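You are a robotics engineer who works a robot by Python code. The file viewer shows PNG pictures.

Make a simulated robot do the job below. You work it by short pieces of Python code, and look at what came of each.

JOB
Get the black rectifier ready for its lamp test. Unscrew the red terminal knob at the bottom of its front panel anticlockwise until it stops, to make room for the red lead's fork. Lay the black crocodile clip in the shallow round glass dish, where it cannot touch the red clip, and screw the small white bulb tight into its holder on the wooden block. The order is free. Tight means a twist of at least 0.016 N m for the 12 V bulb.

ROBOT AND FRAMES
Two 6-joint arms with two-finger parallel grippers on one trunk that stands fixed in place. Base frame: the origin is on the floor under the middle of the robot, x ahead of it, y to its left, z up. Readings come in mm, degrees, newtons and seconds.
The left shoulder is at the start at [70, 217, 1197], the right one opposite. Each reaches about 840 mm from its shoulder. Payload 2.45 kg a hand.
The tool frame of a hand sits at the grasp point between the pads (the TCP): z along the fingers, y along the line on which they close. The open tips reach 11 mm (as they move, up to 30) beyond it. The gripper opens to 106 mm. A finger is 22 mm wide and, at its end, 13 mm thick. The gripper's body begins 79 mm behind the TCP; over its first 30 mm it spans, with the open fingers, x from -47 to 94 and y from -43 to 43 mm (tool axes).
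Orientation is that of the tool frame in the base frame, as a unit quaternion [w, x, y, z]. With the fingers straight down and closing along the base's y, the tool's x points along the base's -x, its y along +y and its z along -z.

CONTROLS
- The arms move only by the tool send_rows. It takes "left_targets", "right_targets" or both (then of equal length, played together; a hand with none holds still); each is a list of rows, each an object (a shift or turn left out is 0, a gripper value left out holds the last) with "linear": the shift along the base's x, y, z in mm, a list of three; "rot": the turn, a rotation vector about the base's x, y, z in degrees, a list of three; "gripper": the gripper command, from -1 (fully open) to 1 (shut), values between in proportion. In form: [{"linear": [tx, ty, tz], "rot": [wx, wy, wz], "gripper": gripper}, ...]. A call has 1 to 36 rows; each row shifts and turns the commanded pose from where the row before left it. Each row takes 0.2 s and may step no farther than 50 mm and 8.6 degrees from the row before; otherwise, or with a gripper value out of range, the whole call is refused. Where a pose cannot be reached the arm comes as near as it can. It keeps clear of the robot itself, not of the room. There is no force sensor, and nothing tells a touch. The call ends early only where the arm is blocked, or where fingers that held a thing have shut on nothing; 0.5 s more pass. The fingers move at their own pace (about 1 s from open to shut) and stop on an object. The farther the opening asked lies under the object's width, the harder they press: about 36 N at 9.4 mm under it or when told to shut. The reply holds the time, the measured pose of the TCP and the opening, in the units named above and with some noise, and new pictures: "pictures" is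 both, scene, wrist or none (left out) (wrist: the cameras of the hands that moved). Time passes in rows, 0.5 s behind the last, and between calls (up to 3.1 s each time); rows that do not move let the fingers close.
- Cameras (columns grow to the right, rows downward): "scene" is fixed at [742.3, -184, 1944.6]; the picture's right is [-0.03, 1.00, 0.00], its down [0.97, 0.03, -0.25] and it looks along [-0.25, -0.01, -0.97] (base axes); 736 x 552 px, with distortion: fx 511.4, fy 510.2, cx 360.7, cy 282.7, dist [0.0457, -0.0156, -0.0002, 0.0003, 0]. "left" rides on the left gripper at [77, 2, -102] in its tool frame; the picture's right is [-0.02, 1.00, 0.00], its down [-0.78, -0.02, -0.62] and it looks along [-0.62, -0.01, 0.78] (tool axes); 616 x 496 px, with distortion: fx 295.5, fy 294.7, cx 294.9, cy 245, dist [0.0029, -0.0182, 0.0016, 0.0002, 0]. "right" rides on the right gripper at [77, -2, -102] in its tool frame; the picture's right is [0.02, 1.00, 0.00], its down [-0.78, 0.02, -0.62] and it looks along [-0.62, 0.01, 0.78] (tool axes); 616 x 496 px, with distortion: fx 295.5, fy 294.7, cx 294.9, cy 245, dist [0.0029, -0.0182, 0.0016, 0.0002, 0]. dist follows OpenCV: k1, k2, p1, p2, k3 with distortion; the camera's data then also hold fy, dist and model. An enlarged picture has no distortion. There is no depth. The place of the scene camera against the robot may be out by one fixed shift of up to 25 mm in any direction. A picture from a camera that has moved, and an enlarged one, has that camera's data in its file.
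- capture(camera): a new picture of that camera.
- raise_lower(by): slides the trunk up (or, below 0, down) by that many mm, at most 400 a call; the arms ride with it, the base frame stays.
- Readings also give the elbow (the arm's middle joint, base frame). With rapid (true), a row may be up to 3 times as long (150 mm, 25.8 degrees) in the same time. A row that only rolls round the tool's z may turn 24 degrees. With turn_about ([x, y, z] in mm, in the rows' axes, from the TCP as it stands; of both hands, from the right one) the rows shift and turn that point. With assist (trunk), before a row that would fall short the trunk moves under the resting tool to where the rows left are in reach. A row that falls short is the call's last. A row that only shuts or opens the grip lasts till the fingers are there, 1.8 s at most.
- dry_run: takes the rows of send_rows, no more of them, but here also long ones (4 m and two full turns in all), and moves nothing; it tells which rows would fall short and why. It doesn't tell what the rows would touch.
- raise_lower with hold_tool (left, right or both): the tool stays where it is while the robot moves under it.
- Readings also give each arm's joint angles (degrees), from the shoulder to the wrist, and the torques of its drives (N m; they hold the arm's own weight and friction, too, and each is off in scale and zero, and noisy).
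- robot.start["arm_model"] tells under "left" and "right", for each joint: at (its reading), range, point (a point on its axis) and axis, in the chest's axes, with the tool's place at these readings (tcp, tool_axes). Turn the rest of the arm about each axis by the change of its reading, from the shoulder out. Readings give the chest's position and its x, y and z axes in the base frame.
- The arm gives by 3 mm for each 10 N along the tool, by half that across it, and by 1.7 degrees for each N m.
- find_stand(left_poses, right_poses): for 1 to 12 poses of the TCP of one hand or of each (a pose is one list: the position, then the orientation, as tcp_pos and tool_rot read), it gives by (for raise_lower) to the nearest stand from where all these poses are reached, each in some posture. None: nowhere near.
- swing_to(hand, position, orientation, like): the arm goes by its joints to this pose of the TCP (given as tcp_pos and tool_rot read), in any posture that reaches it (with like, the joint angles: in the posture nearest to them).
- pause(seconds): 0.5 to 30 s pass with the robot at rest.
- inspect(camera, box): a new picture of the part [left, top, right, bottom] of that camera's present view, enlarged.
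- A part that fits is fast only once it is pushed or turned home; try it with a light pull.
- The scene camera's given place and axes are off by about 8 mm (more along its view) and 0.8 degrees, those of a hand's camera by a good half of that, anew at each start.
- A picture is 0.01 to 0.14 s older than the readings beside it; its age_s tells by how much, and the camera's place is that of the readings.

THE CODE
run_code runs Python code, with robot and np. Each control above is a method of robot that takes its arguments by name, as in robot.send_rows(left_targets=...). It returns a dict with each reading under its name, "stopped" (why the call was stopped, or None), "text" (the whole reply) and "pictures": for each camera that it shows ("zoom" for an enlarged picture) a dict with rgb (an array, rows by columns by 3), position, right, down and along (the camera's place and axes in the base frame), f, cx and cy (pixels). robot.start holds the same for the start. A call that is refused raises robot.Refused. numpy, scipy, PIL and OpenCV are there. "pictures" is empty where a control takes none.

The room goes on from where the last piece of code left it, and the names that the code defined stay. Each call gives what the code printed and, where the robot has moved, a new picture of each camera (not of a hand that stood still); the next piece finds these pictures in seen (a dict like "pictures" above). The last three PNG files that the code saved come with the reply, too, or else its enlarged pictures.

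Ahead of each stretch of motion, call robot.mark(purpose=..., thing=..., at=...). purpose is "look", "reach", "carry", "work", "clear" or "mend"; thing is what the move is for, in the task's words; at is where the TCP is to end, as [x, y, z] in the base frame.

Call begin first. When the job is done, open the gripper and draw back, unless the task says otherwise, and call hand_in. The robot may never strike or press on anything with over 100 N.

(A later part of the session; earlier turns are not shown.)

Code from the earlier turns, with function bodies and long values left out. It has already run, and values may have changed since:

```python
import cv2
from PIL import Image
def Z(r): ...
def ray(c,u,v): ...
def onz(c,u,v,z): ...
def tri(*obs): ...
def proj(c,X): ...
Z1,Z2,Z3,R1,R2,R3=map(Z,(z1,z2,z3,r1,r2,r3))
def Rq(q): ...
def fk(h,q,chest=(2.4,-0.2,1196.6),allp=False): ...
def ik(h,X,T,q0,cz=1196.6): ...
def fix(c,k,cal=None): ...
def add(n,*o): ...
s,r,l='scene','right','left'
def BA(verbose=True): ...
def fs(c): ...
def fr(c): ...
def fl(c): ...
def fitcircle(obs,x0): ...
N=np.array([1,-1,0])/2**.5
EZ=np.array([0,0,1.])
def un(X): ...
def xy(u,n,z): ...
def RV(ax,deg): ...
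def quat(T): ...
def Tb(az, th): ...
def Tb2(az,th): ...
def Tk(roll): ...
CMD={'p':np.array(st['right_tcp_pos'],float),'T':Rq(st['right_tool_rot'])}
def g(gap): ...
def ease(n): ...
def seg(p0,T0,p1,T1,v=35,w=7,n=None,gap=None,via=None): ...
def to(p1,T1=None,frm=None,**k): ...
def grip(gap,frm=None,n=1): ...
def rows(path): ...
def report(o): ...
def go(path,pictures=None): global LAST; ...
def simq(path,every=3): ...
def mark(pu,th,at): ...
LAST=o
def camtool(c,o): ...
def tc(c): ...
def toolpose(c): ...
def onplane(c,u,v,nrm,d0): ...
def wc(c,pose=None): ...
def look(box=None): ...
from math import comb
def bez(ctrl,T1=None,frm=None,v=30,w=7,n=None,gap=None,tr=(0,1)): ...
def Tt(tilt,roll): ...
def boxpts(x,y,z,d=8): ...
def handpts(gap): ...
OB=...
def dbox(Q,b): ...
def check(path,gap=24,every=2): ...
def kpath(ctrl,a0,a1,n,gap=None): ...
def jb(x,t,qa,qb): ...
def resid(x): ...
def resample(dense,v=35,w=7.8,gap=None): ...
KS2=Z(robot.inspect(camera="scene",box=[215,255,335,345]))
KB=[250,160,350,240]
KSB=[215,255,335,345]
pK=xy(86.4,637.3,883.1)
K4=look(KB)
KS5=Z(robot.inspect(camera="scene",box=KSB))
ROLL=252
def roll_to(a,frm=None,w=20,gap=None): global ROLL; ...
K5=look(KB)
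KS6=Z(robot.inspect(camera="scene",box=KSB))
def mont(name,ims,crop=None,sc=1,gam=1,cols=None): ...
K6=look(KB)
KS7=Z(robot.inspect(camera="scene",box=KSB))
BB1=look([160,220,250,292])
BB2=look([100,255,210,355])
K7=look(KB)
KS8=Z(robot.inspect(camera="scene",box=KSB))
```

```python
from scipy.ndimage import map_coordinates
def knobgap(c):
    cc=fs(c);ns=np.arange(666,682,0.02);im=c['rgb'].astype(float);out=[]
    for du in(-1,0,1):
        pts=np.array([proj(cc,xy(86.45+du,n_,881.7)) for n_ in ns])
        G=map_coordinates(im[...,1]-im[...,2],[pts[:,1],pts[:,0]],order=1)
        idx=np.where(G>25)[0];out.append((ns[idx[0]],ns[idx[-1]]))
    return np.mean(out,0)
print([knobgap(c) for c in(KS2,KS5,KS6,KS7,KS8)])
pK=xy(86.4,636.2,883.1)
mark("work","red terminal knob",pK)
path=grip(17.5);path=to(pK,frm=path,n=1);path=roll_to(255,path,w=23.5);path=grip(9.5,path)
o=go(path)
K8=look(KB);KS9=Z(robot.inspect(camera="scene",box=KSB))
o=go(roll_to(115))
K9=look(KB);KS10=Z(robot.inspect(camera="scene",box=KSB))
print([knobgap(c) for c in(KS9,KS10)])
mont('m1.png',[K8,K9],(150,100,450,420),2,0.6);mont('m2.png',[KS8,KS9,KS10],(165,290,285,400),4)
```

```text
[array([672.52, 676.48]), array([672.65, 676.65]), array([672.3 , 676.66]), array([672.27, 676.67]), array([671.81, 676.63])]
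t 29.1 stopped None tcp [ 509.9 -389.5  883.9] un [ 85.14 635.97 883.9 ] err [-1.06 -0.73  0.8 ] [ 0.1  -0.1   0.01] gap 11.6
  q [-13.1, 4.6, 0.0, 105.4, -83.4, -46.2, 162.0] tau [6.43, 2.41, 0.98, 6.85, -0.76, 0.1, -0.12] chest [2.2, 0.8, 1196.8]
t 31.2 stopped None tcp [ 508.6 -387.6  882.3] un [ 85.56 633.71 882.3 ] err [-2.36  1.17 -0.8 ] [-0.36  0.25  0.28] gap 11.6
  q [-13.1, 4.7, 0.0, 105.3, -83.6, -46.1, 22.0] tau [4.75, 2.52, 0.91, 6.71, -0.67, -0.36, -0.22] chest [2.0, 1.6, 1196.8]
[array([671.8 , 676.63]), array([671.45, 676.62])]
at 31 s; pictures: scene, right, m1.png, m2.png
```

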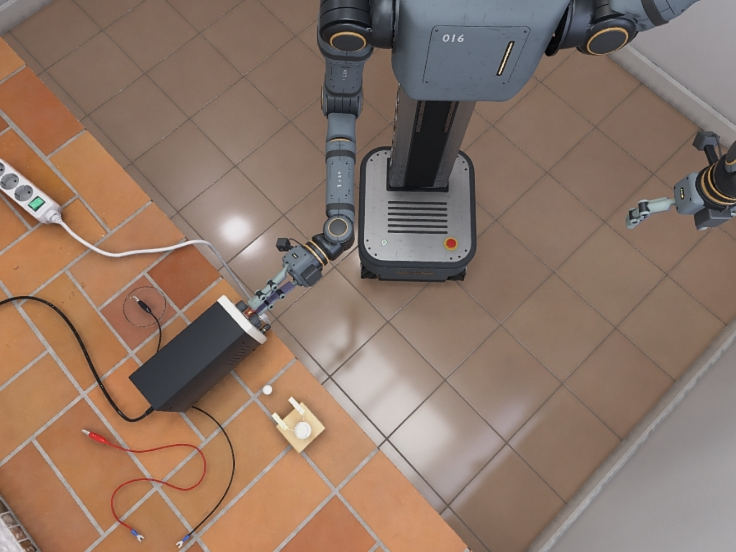

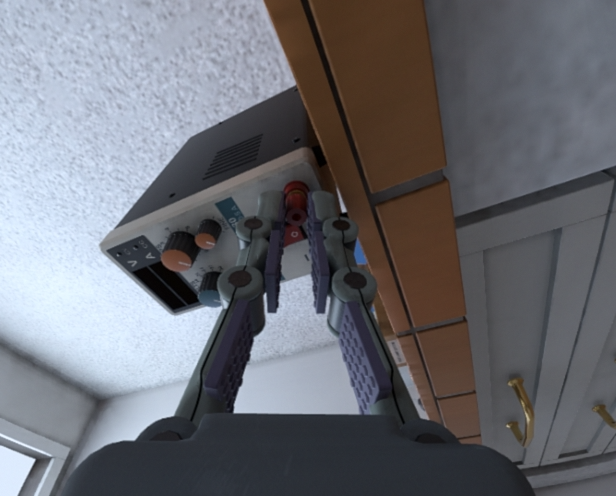

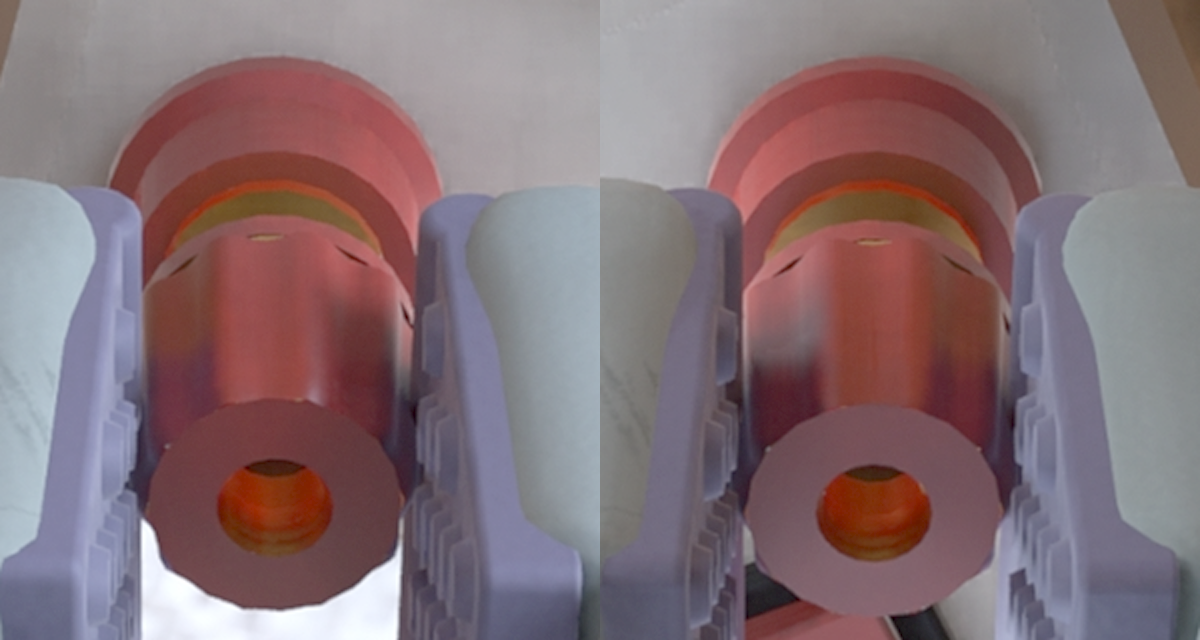

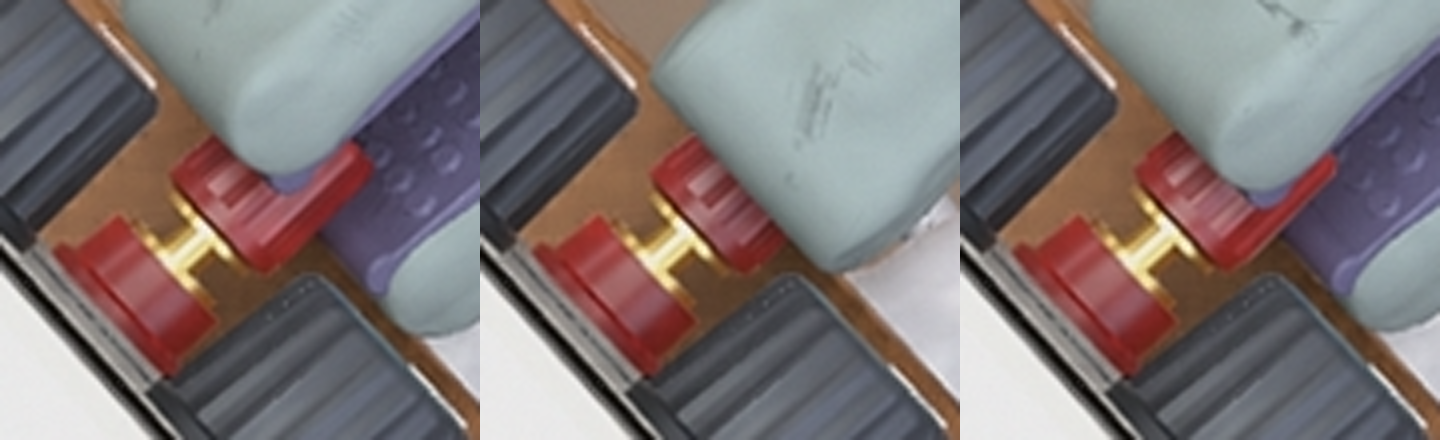

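```python
o=go(roll_to(17))
K10=look(KB);KS11=Z(robot.inspect(camera="scene",box=KSB));BB3=look([60,130,280,310])
print([knobgap(c) for c in(KS9,KS10,KS11)])
mont('m0.png',[BB3])
mont('m1.png',[K9,K10],(150,100,450,420),2,0.6);mont('m2.png',[KS9,KS10,KS11],(165,290,285,400),4)
```

```text
t 32.9 stopped None tcp [ 508.4 -387.4  882. ] un [ 85.56 633.43 882.  ] err [-2.56  1.37 -1.1 ] [-0.01 -0.    0.01] gap 11.6
  q [-13.1, 4.6, 0.0, 105.3, -83.5, -46.2, -75.8] tau [5.0, 3.15, 0.71, 6.74, -0.78, -0.38, -0.12] chest [2.1, 1.6, 1196.8]
[array([671.8 , 676.63]), array([671.45, 676.62]), array([671.07, 676.64])]
at 33 s; pictures: scene, right, m0.png, m1.png, m2.png
```

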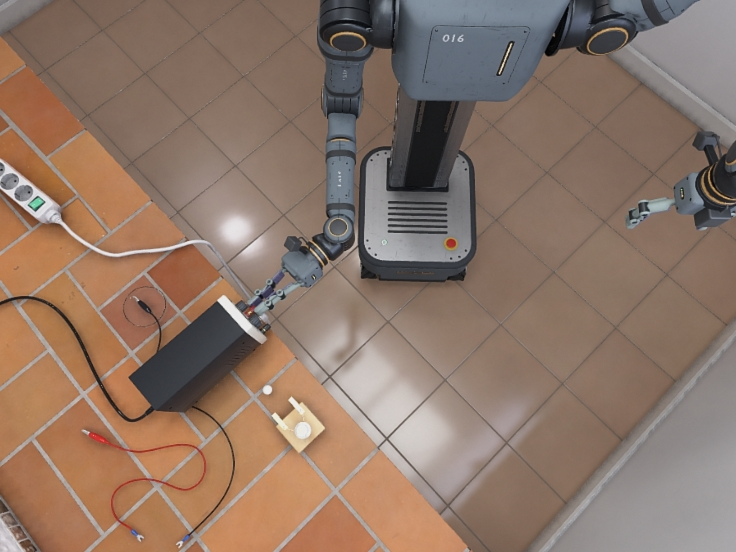

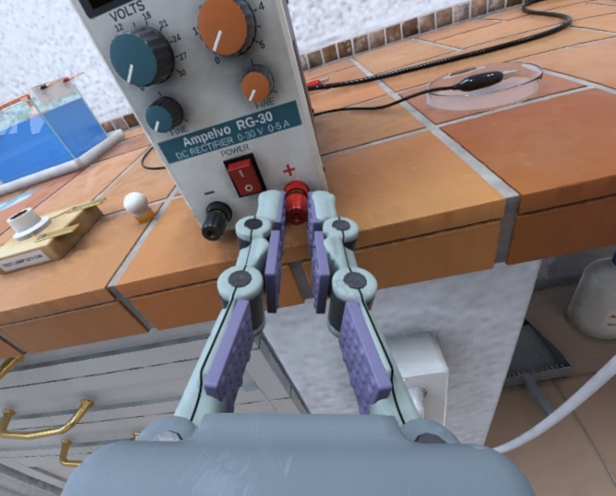

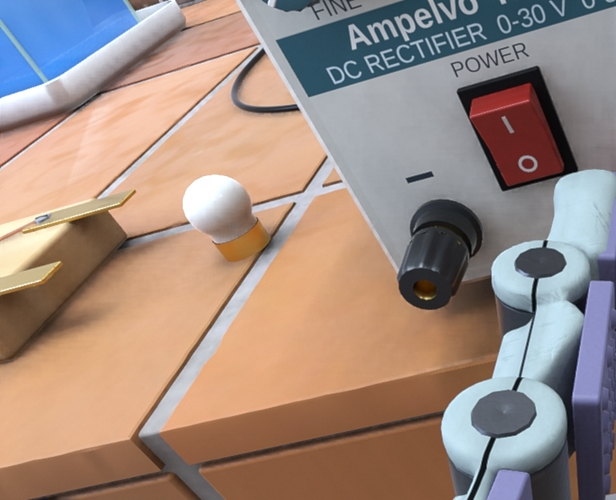

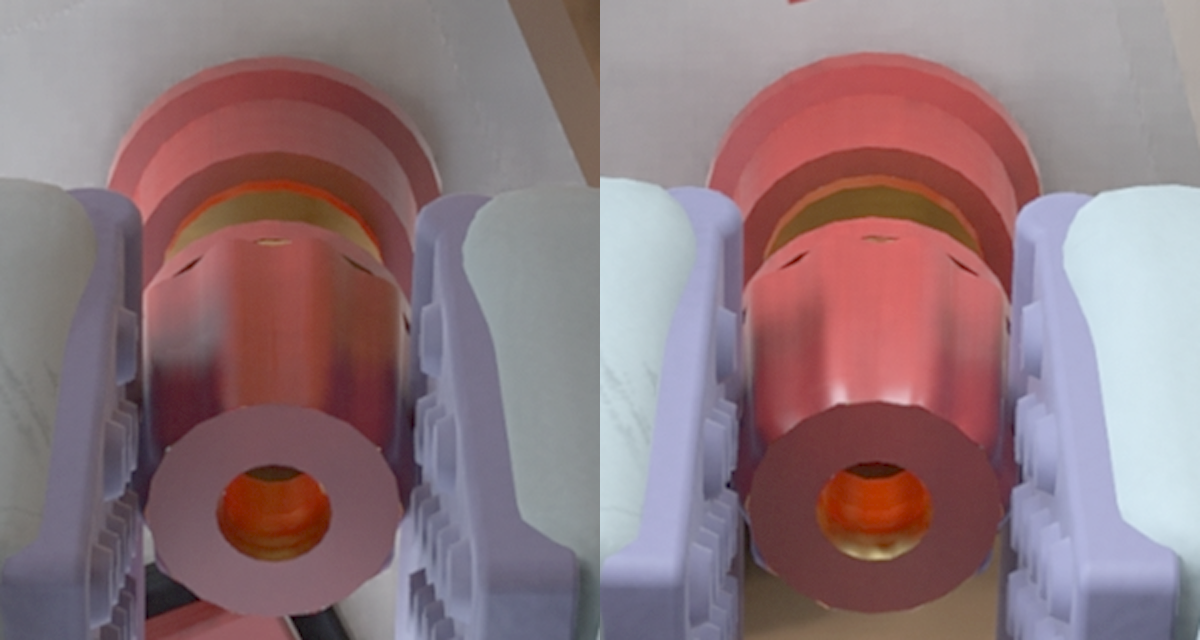

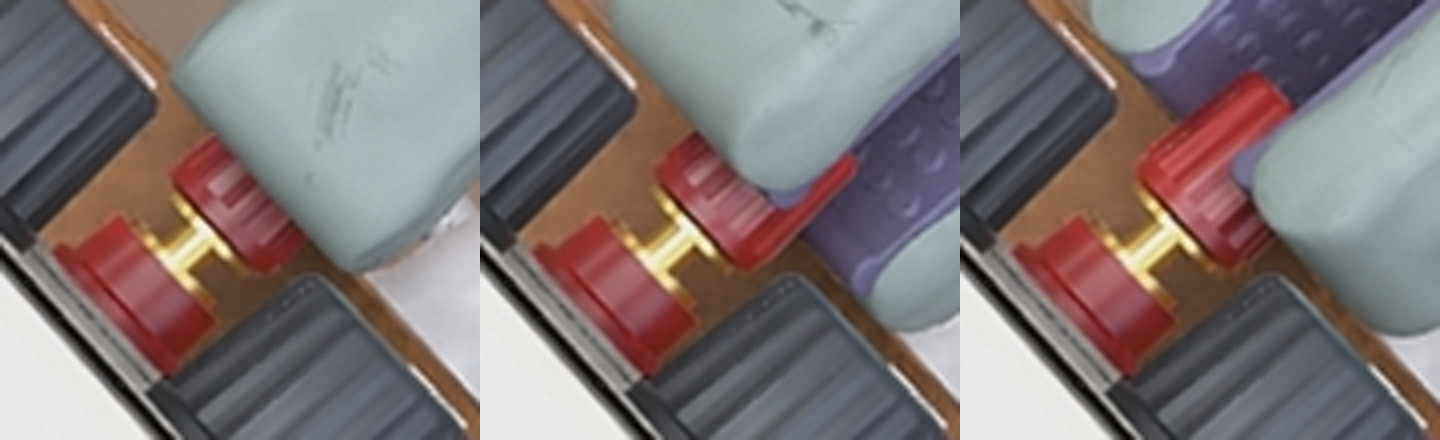

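```python
DD=look([405,25,565,150]);D2=Z(robot.inspect(camera="scene",box=[100,260,220,350]))
o=go(roll_to(-73))
K11=look(KB);KS12=Z(robot.inspect(camera="scene",box=KSB))
print([knobgap(c) for c in(KS10,KS11,KS12)])
mont('m0.png',[DD,D2],(0,0,616,496))
mont('m1.png',[K10,K11],(150,100,450,420),2,0.6);mont('m2.png',[KS10,KS11,KS12],(165,290,285,400),4)
```

```text
t 34.6 stopped None tcp [ 509.1 -388.1  882.1] un [ 85.56 634.42 882.1 ] err [-1.86  0.67 -1.  ] [-0.29 -0.27 -0.25] gap 12.2
  q [-12.8, 4.4, 0.0, 104.9, -84.2, -46.4, -165.4] tau [4.97, 2.47, 0.83, 6.8, -0.66, 0.11, -0.23] chest [2.2, 1.1, 1196.9]
[array([671.45, 676.62]), array([671.07, 676.64]), array([671.04, 676.64])]
at 35 s; pictures: scene, right, m0.png, m1.png, m2.png
```

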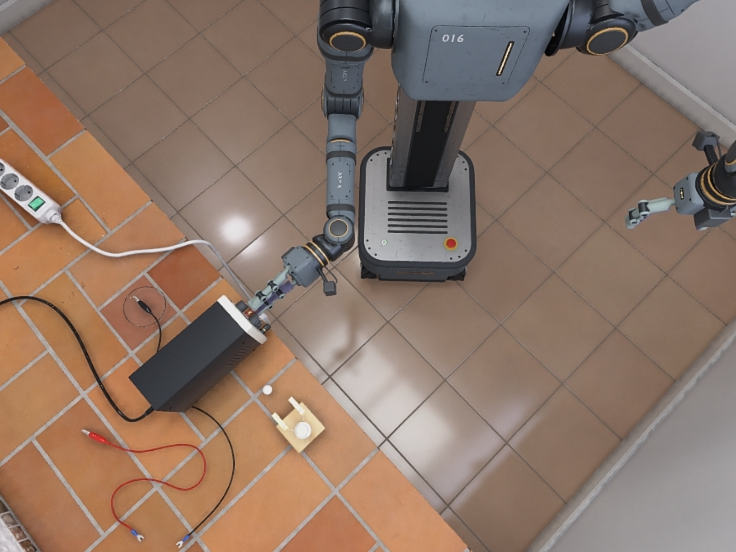

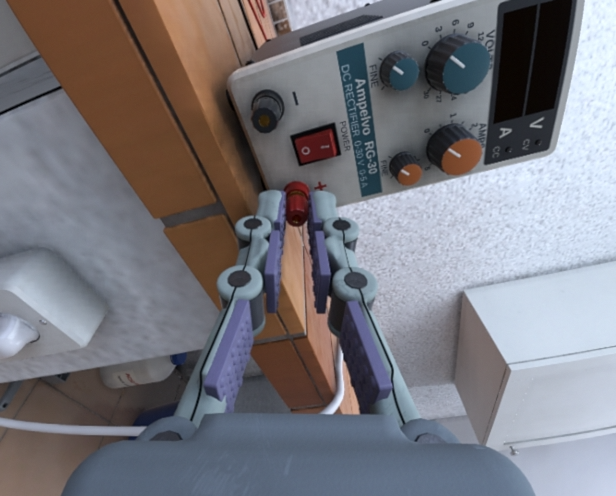

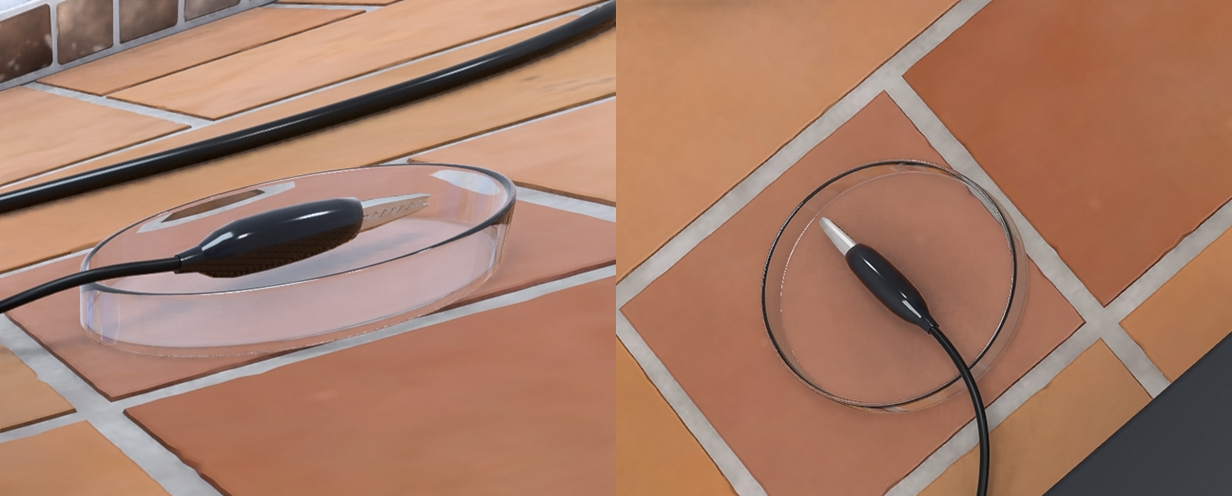

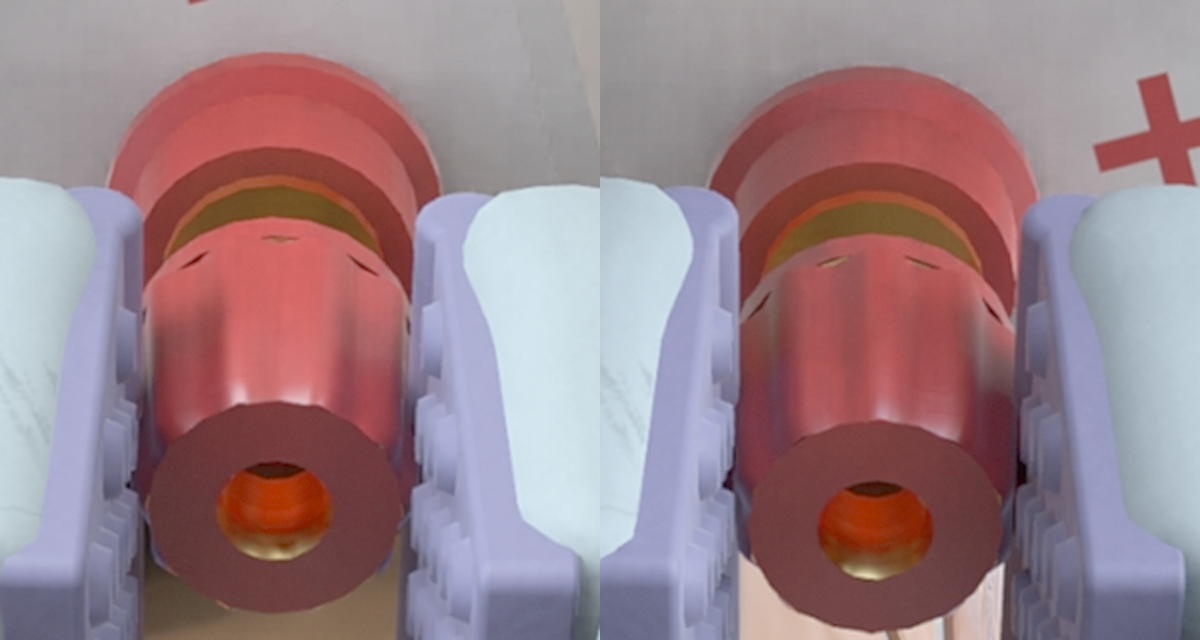

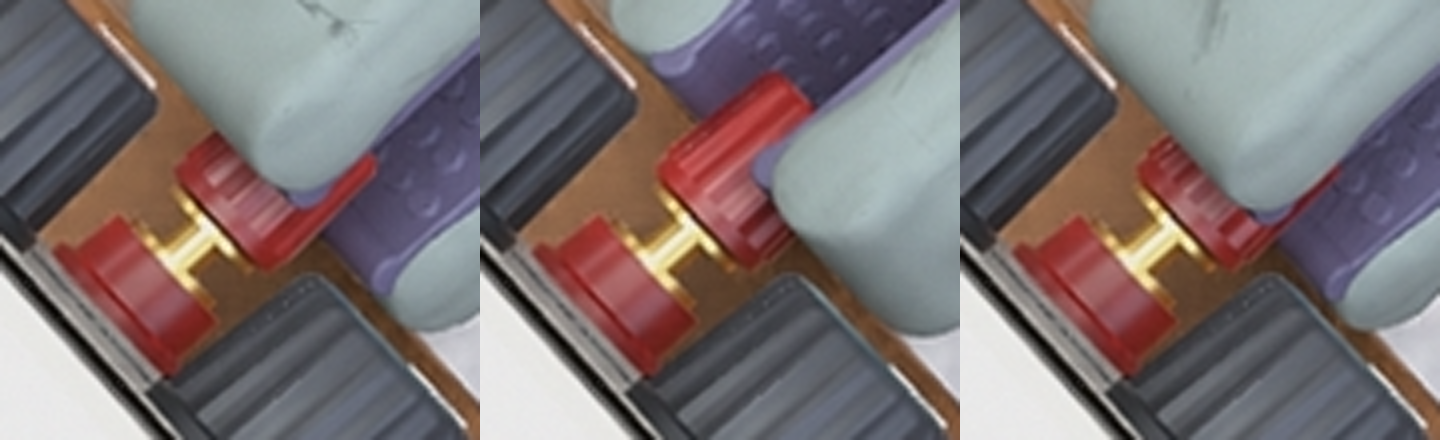

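```python
path=[(CMD['p'],Tt(90,-78),None)];ROLL=-78
d=robot.dry_run(right_targets=rows(path))['text'];print(d);assert 'every row' in d
o=go(path)
K12=look(KB);KS13=Z(robot.inspect(camera="scene",box=KSB))
print([knobgap(c) for c in(KS11,KS12,KS13)])
mont('m1.png',[K11,K12],(150,100,450,420),2,0.6);mont('m2.png',[KS11,KS12,KS13],(165,290,285,400),4)
for nm,a,b in(('tip',(428,201),(207,219)),('tail',(178,264),(319,330)),('boot',(362,217),(238,253))):
    X,e=tri((wc(DD),*a),(fs(D2),*b));print(nm,un(X),e)
o_=[(fs(D2),*p) for p in[(147,295),(280,160),(400,270),(260,407)]]+[(wc(DD),*p) for p in[(80,272),(515,186),(300,278),(300,174),(150,294),(450,164)]]
xx,ee=fitcircle(o_,[530,-650,873,45]);print(un(xx[:3]),xx,ee)
```

```text
every row is in reach
t 35.1 stopped None tcp [ 510.4 -390.2  883.4] un [ 84.99 636.82 883.4 ] err [-0.56 -1.43  0.3 ] [ 0.04 -0.19 -0.12] gap 12.2
  q [-12.9, 4.5, 0.0, 105.1, -83.7, -46.3, -170.7] tau [5.87, 1.43, 0.94, 6.36, -0.58, 0.23, -0.19] chest [1.8, 0.9, 1196.8]
[array([671.07, 676.64]), array([671.04, 676.64]), array([671.02, 676.65])]
tip [-113.43  828.25  869.  ] [0.24, 0.24]
tail [-54.15 823.25 872.55] [0.35, 0.35]
boot [-97.05 827.28 869.74] [0.9, 0.9]
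[-77.07 824.19 874.63] [ 528.29 -637.29  874.63   43.09] [ 0.2  0.6  0.4  0.4  0.   0.8 -1.7 -0.8  0.5 -0.4]
at 35 s; pictures: scene, right, m1.png, m2.png
```

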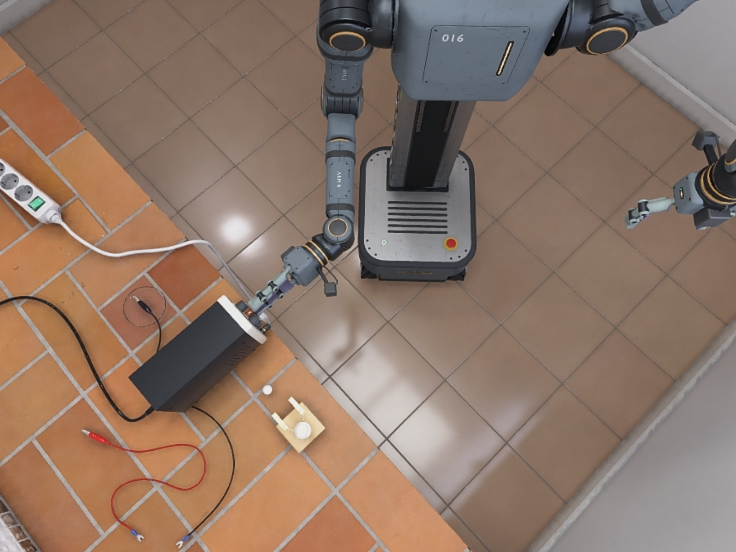

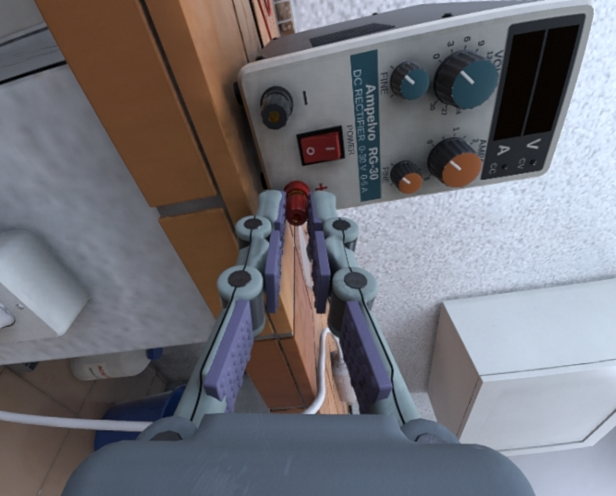

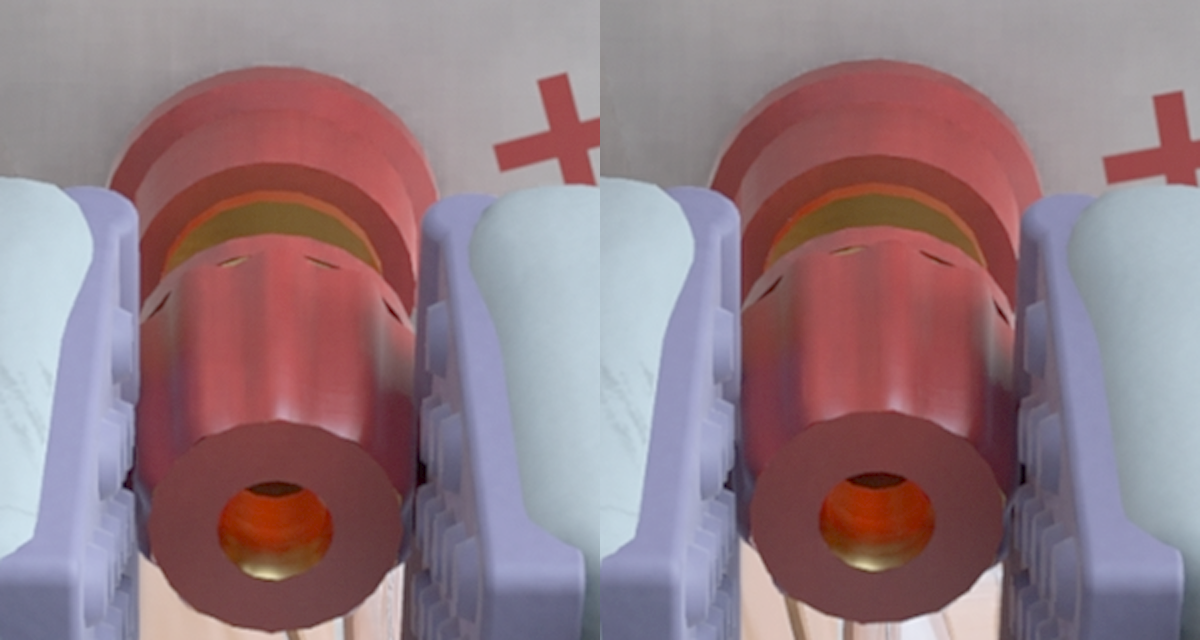

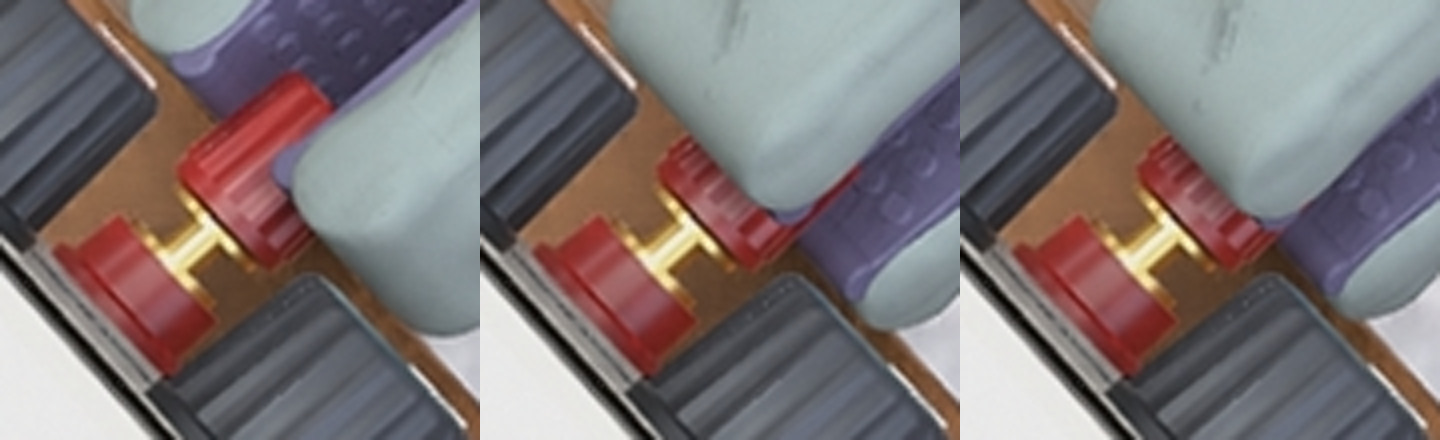

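```python
X,e=tri((wc(BB1),247,253),(wc(BB3),217,205),(fs(Z2),168,121));print('ball',un(X),e);XB=X
def closest_vertical(c,u,v,P0):
    p,d=ray(c,u,v);h=np.array([d[0],d[1],0]);h/=np.linalg.norm(h);Q=p+d*((P0-p)@h)/(d@h)
    return round(float(np.cross(h,Q-P0)[2]),2),round(float(Q[2]),2)
print('BB1',[closest_vertical(wc(BB1),u,v,XB) for u,v in((332,244),(271,329),(376,277),(316,357),(192,212),(285,198),(208,309))])
print('BB3',[closest_vertical(wc(BB3),u,v,XB) for u,v in((258,219),(215,244),(270,239),(228,260))])
X,e=tri((wc(BB2),164,218),(fs(Z2),381,369));print('holder',un(X),e);XH=X
print('BB2',[closest_vertical(wc(BB2),u,v,XH) for u,v in((194,175),(134,260),(245,198),(268,184),(282,192))])
HS=Z(robot.inspect(camera="scene",box=[283,415,323,445]))
mont('m0.png',[HS],gam=6);mont('m1.png',[R2],(260,240,400,370),5)
```

```text
ball [229.79 751.55 874.53] [0.94, 0.97, 1.19]
BB1 [(-8.28, 864.79), (6.39, 864.82), (-7.82, 856.67), (6.36, 857.1), (-1.34, 883.42), (-10.01, 874.16), (8.66, 873.78)]
BB3 [(-7.98, 865.67), (6.72, 865.22), (-7.53, 858.11), (6.46, 858.77)]
holder [337.94 751.34 891.78] [1.17, 1.17]
BB2 [(-11.86, 892.08), (9.1, 891.96), (-12.55, 880.25), (-17.48, 877.9), (-17.38, 874.33)]
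at 35 s; pictures: m0.png, m1.png
```

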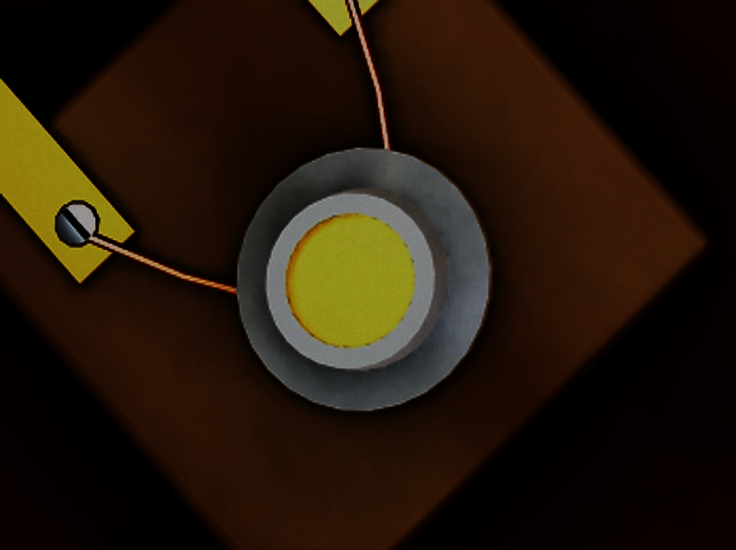

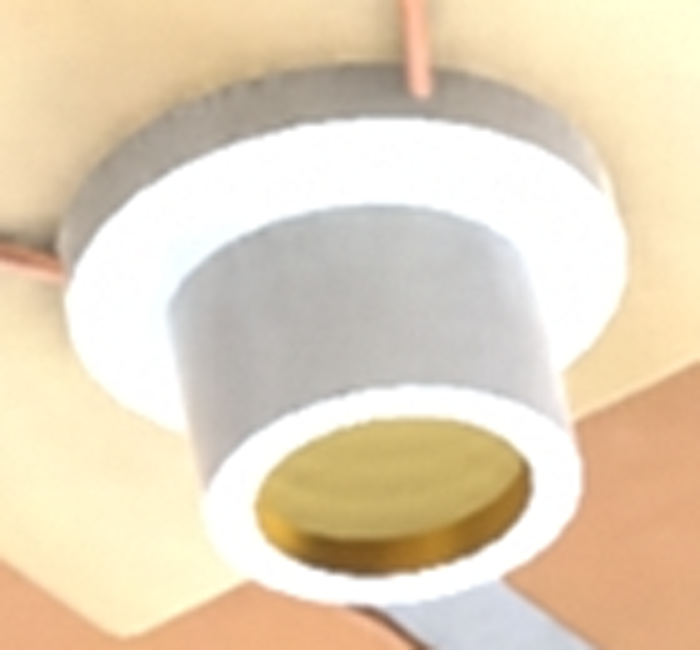

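```python
OB['block']=((274,374),(714,786),(858,880));OB['bulb']=((220,241),(740,761),(858,886))
BT=np.array([3.5,0,24.5]) # ball centre in the tool frame
TH=40
def bp(ball,az,th=None,bt=None):
    T=Tb(az,th or TH);return np.array(ball)-T@(BT if bt is None else bt),T
BALL=xy(230.5,751.3,876.3)
pback=xy(92,605,890)
pv,Tv=bp(BALL+[0,0,45]-25*N,140)
qa,_=ik(r,pback,CMD['T'],LAST['right_joint angles']);qv,e=ik(r,pv,Tv,[40,0,0,70,-30,-70,50]);print(qa,qv,e)
jp=[(*fk(r,qa+(qv-qa)*t),32) for t in np.linspace(0,1,13)]
check(jp,every=1)
del OB['bulb']
HB=xy(338.5,751,908.5)
L0=LAST;LAST=dict(LAST);LAST['right_joint angles']=qv
check([(*bp(BALL,140),32)]+[(*bp(HB,az),26) for az in(150,190,200,206,212,216,170,135,130,127)],every=1)
LAST=L0
```

```text
[ -16.22   -1.89    0.    108.95  -88.95  -44.45 -172.  ] [ 35.31   5.78   0.    84.5  -18.64 -87.24  33.39] 3.1805152689379585e-13
0 [ 92. 605. 890.] [ -16.   -2.    0.  109.  -89.  -44. -172.] 0.0 {'table': (29, 138, 161), 'rect': (46, 155, 176), 'dials': (31, 139, 163), 'cable': (102, 115, 150), 'block': (183, 205, 267), 'bulb': (153, 216, 262)} [  16. -206.  903.]
1 [ 96. 622. 889.] [ -12.   -1.    0.  107.  -83.  -48. -155.] 0.0 {'table': (13, 120, 145), 'rect': (28, 132, 159), 'dials': (16, 117, 145), 'cable': (93, 102, 144), 'block': (166, 189, 247), 'bulb': (133, 197, 242)} [  38. -210.  900.]
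2 [101. 638. 889.] [  -8.   -1.    0.  105.  -77.  -52. -138.] 0.0 {'table': (2, 104, 131), 'rect': (11, 109, 142), 'dials': (17, 94, 127), 'cable': (84, 94, 140), 'block': (148, 182, 227), 'bulb': (116, 182, 223)} [  60. -213.  899.]
3 [107. 653. 888.] [  -3.    0.    0.  103.  -71.  -55. -121.] 0.0 {'table': (8, 90, 117), 'rect': (0, 86, 125), 'dials': (24, 73, 110), 'cable': (85, 102, 139), 'block': (134, 173, 208), 'bulb': (101, 168, 204)} [  83. -216.  899.]
4 [116. 666. 888.] [   1.    1.    0.  101.  -66.  -59. -103.] 0.0 {'table': (7, 76, 106), 'rect': (0, 67, 109), 'dials': (21, 56, 94), 'cable': (94, 113, 142), 'block': (122, 156, 190), 'bulb': (87, 153, 186)} [ 105. -220.  900.]
5 [126. 678. 888.] [  5.   1.   0.  99. -60. -62. -86.] 0.0 {'table': (0, 67, 98), 'rect': (0, 53, 94), 'dials': (10, 41, 78), 'cable': (104, 113, 148), 'block': (112, 130, 174), 'bulb': (71, 133, 171)} [ 127. -223.  904.]
6 [137. 688. 890.] [ 10.   2.   0.  97. -54. -66. -69.] 0.0 {'table': (0, 63, 93), 'rect': (0, 42, 80), 'dials': (3, 27, 65), 'cable': (123, 114, 156), 'block': (109, 114, 159), 'bulb': (63, 118, 157)} [ 149. -226.  909.]
7 [150. 697. 893.] [ 14.   3.   0.  95. -48. -69. -52.] 0.0 {'table': (0, 59, 92), 'rect': (0, 33, 68), 'dials': (5, 17, 54), 'cable': (148, 102, 168), 'block': (111, 112, 148), 'bulb': (59, 113, 146)} [ 170. -230.  916.]
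8 [165. 704. 898.] [ 18.   3.   0.  93. -42. -73. -35.] 0.0 {'table': (0, 61, 97), 'rect': (0, 23, 58), 'dials': (10, 9, 46), 'cable': (174, 110, 182), 'block': (95, 104, 141), 'bulb': (49, 110, 140)} [ 191. -233.  925.]
9 [180. 710. 905.] [ 22.   4.   0.  91. -36. -77. -18.] 0.0 {'table': (4, 71, 105), 'rect': (0, 17, 51), 'dials': (11, 6, 43), 'cable': (181, 127, 197), 'block': (66, 95, 138), 'bulb': (25, 110, 138)} [ 211. -236.  935.]
10 [196. 713. 915.] [ 27.   5.   0.  89. -30. -80.  -1.] 0.0 {'table': (16, 80, 118), 'rect': (6, 17, 46), 'dials': (15, 9, 46), 'cable': (187, 147, 202), 'block': (42, 104, 140), 'bulb': (9, 117, 140)} [ 230. -240.  946.]
11 [213. 714. 927.] [ 31.   5.   0.  87. -25. -84.  16.] 0.0 {'table': (33, 93, 135), 'rect': (16, 22, 46), 'dials': (24, 21, 57), 'cable': (199, 182, 205), 'block': (37, 116, 147), 'bulb': (18, 127, 148)} [ 248. -243.  959.]
12 [229. 713. 942.] [ 35.   6.   0.  84. -19. -87.  33.] 0.0 {'table': (54, 110, 154), 'rect': (30, 30, 52), 'dials': (38, 41, 72), 'cable': (216, 221, 209), 'block': (35, 130, 159), 'bulb': (31, 139, 161)} [ 266. -246.  973.]
0 [229. 738. 897.] [ 36.   8.   0.  75. -17. -79.  36.] 0.0 {'table': (9, 60, 105), 'rect': (28, 28, 30), 'dials': (36, 35, 39), 'cable': (208, 205, 189), 'block': (4, 79, 110)} [ 266. -255.  975.]
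1 [335. 738. 930.] [ 51.  -0.   0.  55. -20. -71.  31.] 0.0 {'table': (41, 80, 137), 'rect': (125, 118, 115), 'dials': (134, 123, 132), 'cable': (314, 302, 247), 'block': (19, 93, 128)} [ 320. -216. 1034.]
2 [328. 744. 930.] [ 48.  12.   0.  59.  20. -69. -17.] 0.0 {'table': (41, 69, 136), 'rect': (102, 31, 42), 'dials': (127, 38, 72), 'cable': (298, 223, 190), 'block': (19, 78, 118)} [ 307. -278. 1025.]
3 [327. 745. 930.] [ 51.  14.   0.  53.  29. -70. -30.] 0.0 {'table': (41, 69, 136), 'rect': (102, 18, 29), 'dials': (133, 32, 64), 'cable': (301, 213, 186), 'block': (19, 78, 118)} [ 313. -290. 1039.]
4 [326. 747. 930.] [ 54.  15.   0.  48.  33. -71. -38.] 0.0 {'table': (41, 69, 136), 'rect': (104, 14, 25), 'dials': (135, 32, 63), 'cable': (304, 210, 187), 'block': (19, 79, 119)} [ 319. -295. 1052.]
5 [326. 748. 930.] [ 57.  16.   0.  42.  37. -71. -47.] 0.0 {'table': (41, 69, 136), 'rect': (106, 11, 24), 'dials': (133, 31, 65), 'cable': (308, 210, 193), 'block': (19, 80, 120)} [ 327. -299. 1069.]
6 [326. 749. 930.] [ 61.  17.   0.  35.  39. -71. -53.] 0.0 {'table': (41, 69, 136), 'rect': (108, 11, 25), 'dials': (131, 32, 67), 'cable': (309, 211, 200), 'block': (19, 81, 120)} [ 333. -301. 1084.]
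7 [331. 740. 930.] [ 47.   6.   0.  62.  -1. -70.   7.] 0.0 {'table': (41, 70, 136), 'rect': (109, 71, 78), 'dials': (122, 85, 99), 'cable': (301, 257, 213), 'block': (19, 82, 123)} [ 307. -247. 1017.]
8 [338. 738. 930.] [ 59.  -3.   0.  41. -32. -73.  50.] 0.0 {'table': (41, 86, 137), 'rect': (142, 142, 143), 'dials': (151, 151, 158), 'cable': (324, 326, 278), 'block': (19, 102, 130)} [ 340. -199. 1070.]
9 [340. 738. 930.] [ 64.  -4.   0.  32. -35. -72.  57.] 0.0 {'table': (41, 85, 137), 'rect': (145, 145, 152), 'dials': (156, 157, 167), 'cable': (326, 334, 293), 'block': (19, 100, 130)} [ 349. -195. 1093.]
10 [340. 738. 930.] [ 68.  -4.   0.  24. -36. -71.  62.] 0.0 {'table': (41, 83, 137), 'rect': (147, 147, 158), 'dials': (158, 160, 173), 'cable': (327, 339, 306), 'block': (19, 99, 129)} [ 356. -193. 1114.]
at 35 s; pictures: none, as the robot has not moved
```

```python
OB['bulb']=((220,241),(740,761),(858,886))
pv,Tv=bp(BALL+[0,0,30]-22*N,135);print(np.abs(Tv-Tt(40,180)).max(),un(pv))
pb0=xy(86.4,622,884)
path1=grip(17.5);path1=to(pb0,frm=path1,n=2)
C=np.array([pb0,xy(86,560,890),xy(235,560,930),xy(232,640,960),pv]);m=4
dense=[]
for t in np.linspace(0,1,300):
    p=sum(comb(m,i)*(1-t)**(m-i)*t**i*C[i] for i in range(m+1))
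    dense.append((p,Tt(90-50*np.clip((t-.3)/.7,0,1),-78+258*min(1,t/.92))))
path2=resample(dense,v=25,w=8.3,gap=28);print(len(path2))
check(path1+path2,every=3)
d=robot.dry_run(right_targets=rows(path1[-1:]+path2[1::2]))['text'];print(d)
```

```text
2.220446049250313e-16 [230.5  716.23 927.32]
35
0 [ 86. 636. 883.] [ -13.    4.    0.  105.  -84.  -46. -171.] 0.0 {'table': (1, 107, 130), 'rect': (15, 124, 145), 'dials': (21, 108, 134), 'cable': (94, 86, 121), 'block': (179, 179, 245), 'bulb': (139, 186, 237)} [  34. -239.  901.]
3 [ 87. 619. 884.] [ -15.    2.    0.  107.  -86.  -46. -168.] 0.0 {'table': (15, 124, 147), 'rect': (32, 141, 162), 'dials': (22, 125, 151), 'cable': (94, 99, 135), 'block': (182, 194, 258), 'bulb': (147, 202, 252)} [  22. -225.  902.]
6 [ 93. 602. 888.] [ -16.   -3.    0.  109.  -90.  -44. -145.] 0.0 {'table': (32, 141, 164), 'rect': (49, 158, 179), 'dials': (35, 142, 167), 'cable': (89, 110, 153), 'block': (176, 216, 268), 'bulb': (148, 224, 265)} [  15. -203.  904.]
9 [109. 590. 894.] [ -16.   -8.    0.  109.  -94.  -43. -122.] 0.0 {'table': (46, 153, 177), 'rect': (61, 170, 191), 'dials': (47, 154, 178), 'cable': (95, 128, 173), 'block': (166, 231, 271), 'bulb': (146, 236, 270)} [  17. -176.  906.]
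12 [129. 583. 902.] [-14. -13.   0. 109. -98. -41. -99.] 0.0 {'table': (59, 160, 185), 'rect': (68, 177, 198), 'dials': (54, 161, 183), 'cable': (115, 154, 191), 'block': (156, 233, 267), 'bulb': (142, 240, 270)} [  27. -151.  909.]
15 [151. 582. 910.] [-11. -17.   0. 109. -93. -41. -84.] 0.0 {'table': (61, 164, 189), 'rect': (68, 171, 198), 'dials': (54, 157, 183), 'cable': (138, 175, 208), 'block': (141, 222, 259), 'bulb': (135, 238, 267)} [  43. -128.  913.]
18 [173. 587. 918.] [ -7. -20.   0. 110. -82. -44. -74.] 0.0 {'table': (59, 165, 191), 'rect': (65, 157, 193), 'dials': (53, 146, 178), 'cable': (161, 180, 224), 'block': (129, 214, 250), 'bulb': (129, 235, 260)} [  66. -113.  917.]
21 [192. 597. 926.] [ -1. -21.   0. 109. -73. -50. -61.] 0.0 {'table': (56, 162, 188), 'rect': (62, 144, 182), 'dials': (56, 132, 168), 'cable': (189, 172, 237), 'block': (118, 207, 238), 'bulb': (120, 228, 250)} [  94. -110.  919.]
24 [208. 611. 933.] [  6. -19.   0. 107. -64. -58. -44.] 0.0 {'table': (52, 156, 183), 'rect': (55, 128, 167), 'dials': (55, 116, 155), 'cable': (218, 173, 246), 'block': (102, 196, 224), 'bulb': (108, 217, 238)} [ 127. -121.  920.]
27 [219. 629. 938.] [ 13. -15.   0. 104. -55. -67. -24.] 0.0 {'table': (46, 147, 175), 'rect': (49, 111, 147), 'dials': (50, 99, 138), 'cable': (228, 178, 252), 'block': (80, 182, 209), 'bulb': (93, 202, 223)} [ 162. -141.  923.]
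30 [226. 650. 940.] [ 19.  -9.   0. 100. -46. -75.  -2.] 0.0 {'table': (44, 136, 166), 'rect': (40, 90, 123), 'dials': (46, 84, 119), 'cable': (222, 188, 254), 'block': (60, 166, 192), 'bulb': (75, 184, 205)} [ 196. -168.  931.]
33 [230. 674. 939.] [ 26.  -4.   0.  94. -37. -81.  21.] 0.0 {'table': (47, 123, 156), 'rect': (38, 60, 96), 'dials': (46, 66, 100), 'cable': (218, 213, 246), 'block': (44, 148, 174), 'bulb': (55, 164, 185)} [ 227. -196.  944.]
36 [231. 707. 931.] [ 34.   3.   0.  84. -26. -86.  39.] 0.0 {'table': (43, 104, 143), 'rect': (35, 35, 62), 'dials': (43, 46, 74), 'cable': (216, 223, 218), 'block': (27, 121, 149), 'bulb': (26, 134, 155)} [ 261. -231.  968.]
37 [231. 716. 927.] [ 36.   4.   0.  80. -23. -86.  39.] 0.0 {'table': (39, 98, 139), 'rect': (34, 34, 53), 'dials': (42, 44, 69), 'cable': (216, 223, 212), 'block': (24, 114, 143), 'bulb': (17, 126, 147)} [ 269. -238.  976.]
right hand would fall short: row 6, 7, 8, 9, 10, 11, 12, 13, 14, 15, 16, 17, 18 (row 6: the arm would meet the robot's body; short by 13.0 mm and 14.0 degrees; another posture of the arm reaches the last pose; with assist the robot looks for a place from which the rows are in reach)
at 35 s; pictures: scene
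```

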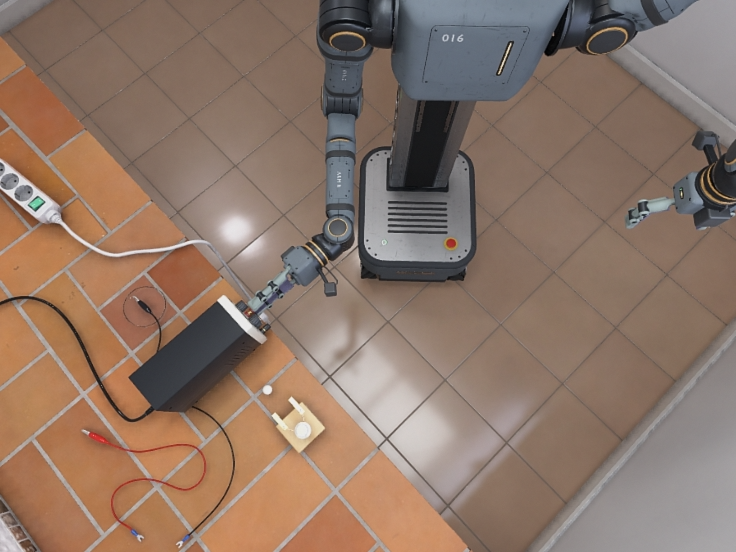

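```python
C=np.array([pb0,xy(86,565,890),xy(235,570,935),xy(236,640,960),pv])
dense=[]
for t in np.linspace(0,1,300):
    p=sum(comb(m,i)*(1-t)**(m-i)*t**i*C[i] for i in range(m+1))
    dense.append((p,RV(EZ,21*np.sin(np.pi*t)**1.3 if t<1 else 0)@Tt(90-50*t,-78+258*min(1,t/.92))))
path2=resample(dense,v=25,w=8.3,gap=28);print(len(path2),max(np.linalg.norm(x['rot']) for x in rows(path1+path2)))
check(path1+path2,every=3)
d=robot.dry_run(right_targets=rows(path1[-1:]+path2[1::2]))['text'];print(d)
```

```text
36 8.139795137774783
0 [ 86. 636. 883.] [ -13.    4.    0.  105.  -84.  -46. -171.] 0.0 {'table': (1, 107, 130), 'rect': (15, 124, 145), 'dials': (21, 108, 134), 'cable': (94, 86, 121), 'block': (179, 179, 245), 'bulb': (139, 186, 237)} [  34. -239.  901.]
3 [ 86. 619. 884.] [ -15.    2.    0.  107.  -85.  -45. -169.] 0.0 {'table': (15, 124, 146), 'rect': (31, 140, 162), 'dials': (21, 124, 150), 'cable': (94, 99, 134), 'block': (182, 195, 259), 'bulb': (147, 203, 252)} [  22. -226.  902.]
6 [ 93. 604. 888.] [ -18.    1.    0.  113.  -76.  -42. -155.] 0.0 {'table': (32, 138, 163), 'rect': (44, 151, 176), 'dials': (32, 135, 162), 'cable': (89, 103, 146), 'block': (175, 220, 273), 'bulb': (148, 226, 267)} [   6. -221.  905.]
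9 [108. 593. 894.] [ -20.    0.    0.  118.  -64.  -40. -144.] 0.0 {'table': (48, 144, 175), 'rect': (52, 152, 184), 'dials': (39, 136, 168), 'cable': (95, 112, 157), 'block': (164, 240, 280), 'bulb': (146, 242, 274)} [  -1. -218.  907.]
12 [129. 588. 902.] [ -18.   -0.    0.  122.  -50.  -41. -134.] 0.0 {'table': (52, 150, 182), 'rect': (56, 141, 185), 'dials': (45, 131, 169), 'cable': (114, 132, 167), 'block': (153, 246, 278), 'bulb': (142, 248, 274)} [   5. -215.  906.]
15 [152. 587. 912.] [ -15.   -1.    0.  123.  -38.  -45. -122.] 0.0 {'table': (55, 153, 184), 'rect': (57, 123, 179), 'dials': (48, 114, 163), 'cable': (137, 150, 178), 'block': (140, 242, 270), 'bulb': (136, 245, 268)} [  23. -212.  902.]
18 [174. 592. 921.] [  -9.   -2.    0.  123.  -30.  -51. -107.] 0.0 {'table': (56, 149, 184), 'rect': (58, 108, 169), 'dials': (52, 95, 153), 'cable': (158, 152, 189), 'block': (126, 232, 258), 'bulb': (127, 235, 257)} [  52. -208.  899.]
21 [194. 602. 929.] [ -2.  -3.   0. 121. -27. -59. -87.] 0.0 {'table': (54, 143, 182), 'rect': (64, 92, 154), 'dials': (62, 84, 139), 'cable': (184, 147, 202), 'block': (112, 220, 243), 'bulb': (115, 222, 245)} [  87. -202.  899.]
24 [210. 615. 935.] [  5.  -3.   0. 117. -26. -66. -65.] 0.0 {'table': (51, 132, 179), 'rect': (65, 87, 138), 'dials': (65, 73, 127), 'cable': (214, 144, 215), 'block': (98, 205, 228), 'bulb': (101, 208, 232)} [ 124. -199.  904.]
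27 [221. 632. 939.] [ 11.  -3.   0. 111. -27. -72. -41.] 0.0 {'table': (47, 129, 174), 'rect': (53, 83, 122), 'dials': (56, 72, 115), 'cable': (237, 159, 227), 'block': (83, 190, 213), 'bulb': (86, 195, 218)} [ 159. -200.  912.]
30 [228. 650. 941.] [ 18.  -2.   0. 105. -28. -77. -16.] 0.0 {'table': (44, 126, 168), 'rect': (45, 74, 106), 'dials': (48, 65, 104), 'cable': (229, 168, 238), 'block': (65, 174, 197), 'bulb': (72, 181, 204)} [ 191. -205.  924.]
33 [231. 670. 940.] [ 24.  -1.   0.  98. -27. -82.   9.] 0.0 {'table': (46, 123, 160), 'rect': (40, 58, 89), 'dials': (42, 59, 93), 'cable': (222, 194, 234), 'block': (48, 156, 180), 'bulb': (57, 166, 188)} [ 220. -213.  939.]
36 [232. 691. 936.] [ 30.   1.   0.  90. -26. -85.  34.] 0.0 {'table': (48, 115, 151), 'rect': (36, 37, 72), 'dials': (42, 51, 82), 'cable': (218, 219, 224), 'block': (33, 137, 163), 'bulb': (39, 148, 170)} [ 245. -224.  955.]
38 [231. 716. 927.] [ 36.   4.   0.  80. -23. -86.  39.] 0.0 {'table': (39, 98, 139), 'rect': (34, 34, 53), 'dials': (42, 44, 69), 'cable': (216, 223, 212), 'block': (24, 114, 143), 'bulb': (17, 126, 147)} [ 269. -238.  976.]
every row is in reach
at 35 s; pictures: scene
```

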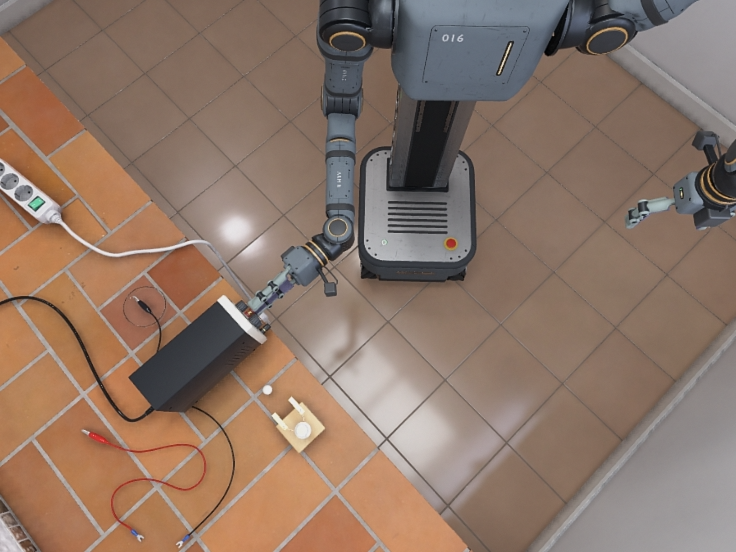

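```python
mark("clear","red terminal knob",pb0)
o=go(path1)
KS14=Z(robot.inspect(camera="scene",box=KSB));print(knobgap(KS14))
mark("reach","small white bulb",bp(BALL,135)[0])
o=go(path2)
KS15=Z(robot.inspect(camera="scene",box=KSB));print(knobgap(KS15))
V1=look([215,110,385,247])
BSB=[240,360,360,450]
VS1=Z(robot.inspect(camera="scene",box=BSB))
```

```text
t 36.6 stopped None tcp [ 500.9 -379.9  883.9] un [ 85.56 622.82 883.9 ] err [-0.01 -1.17 -0.1 ] [ 0.03  0.08 -0.21] gap 17.3
  q [-14.8, 2.2, 0.0, 107.1, -85.7, -45.9, -171.0] tau [6.53, 1.83, 0.89, 7.56, -1.05, -0.02, -0.09] chest [2.0, 1.5, 1196.8]
[671.07 676.64]
t 44.2 stopped None tcp [ 669.  -342.7  926.5] un [230.73 715.38 926.5 ] err [-0.44  0.76 -0.82] [ 0.04 -0.02 -0.15] gap 28.3
  q [35.8, 4.3, 0.0, 81.4, -22.9, -86.6, 38.7] tau [16.62, 2.77, 0.86, 7.32, -0.47, 0.65, -0.21] chest [2.8, 0.4, 1195.8]
[670.96 676.7 ]
at 44 s; pictures: scene, right, 111_zoom.png, 112_zoom.png, 113_zoom.png
```

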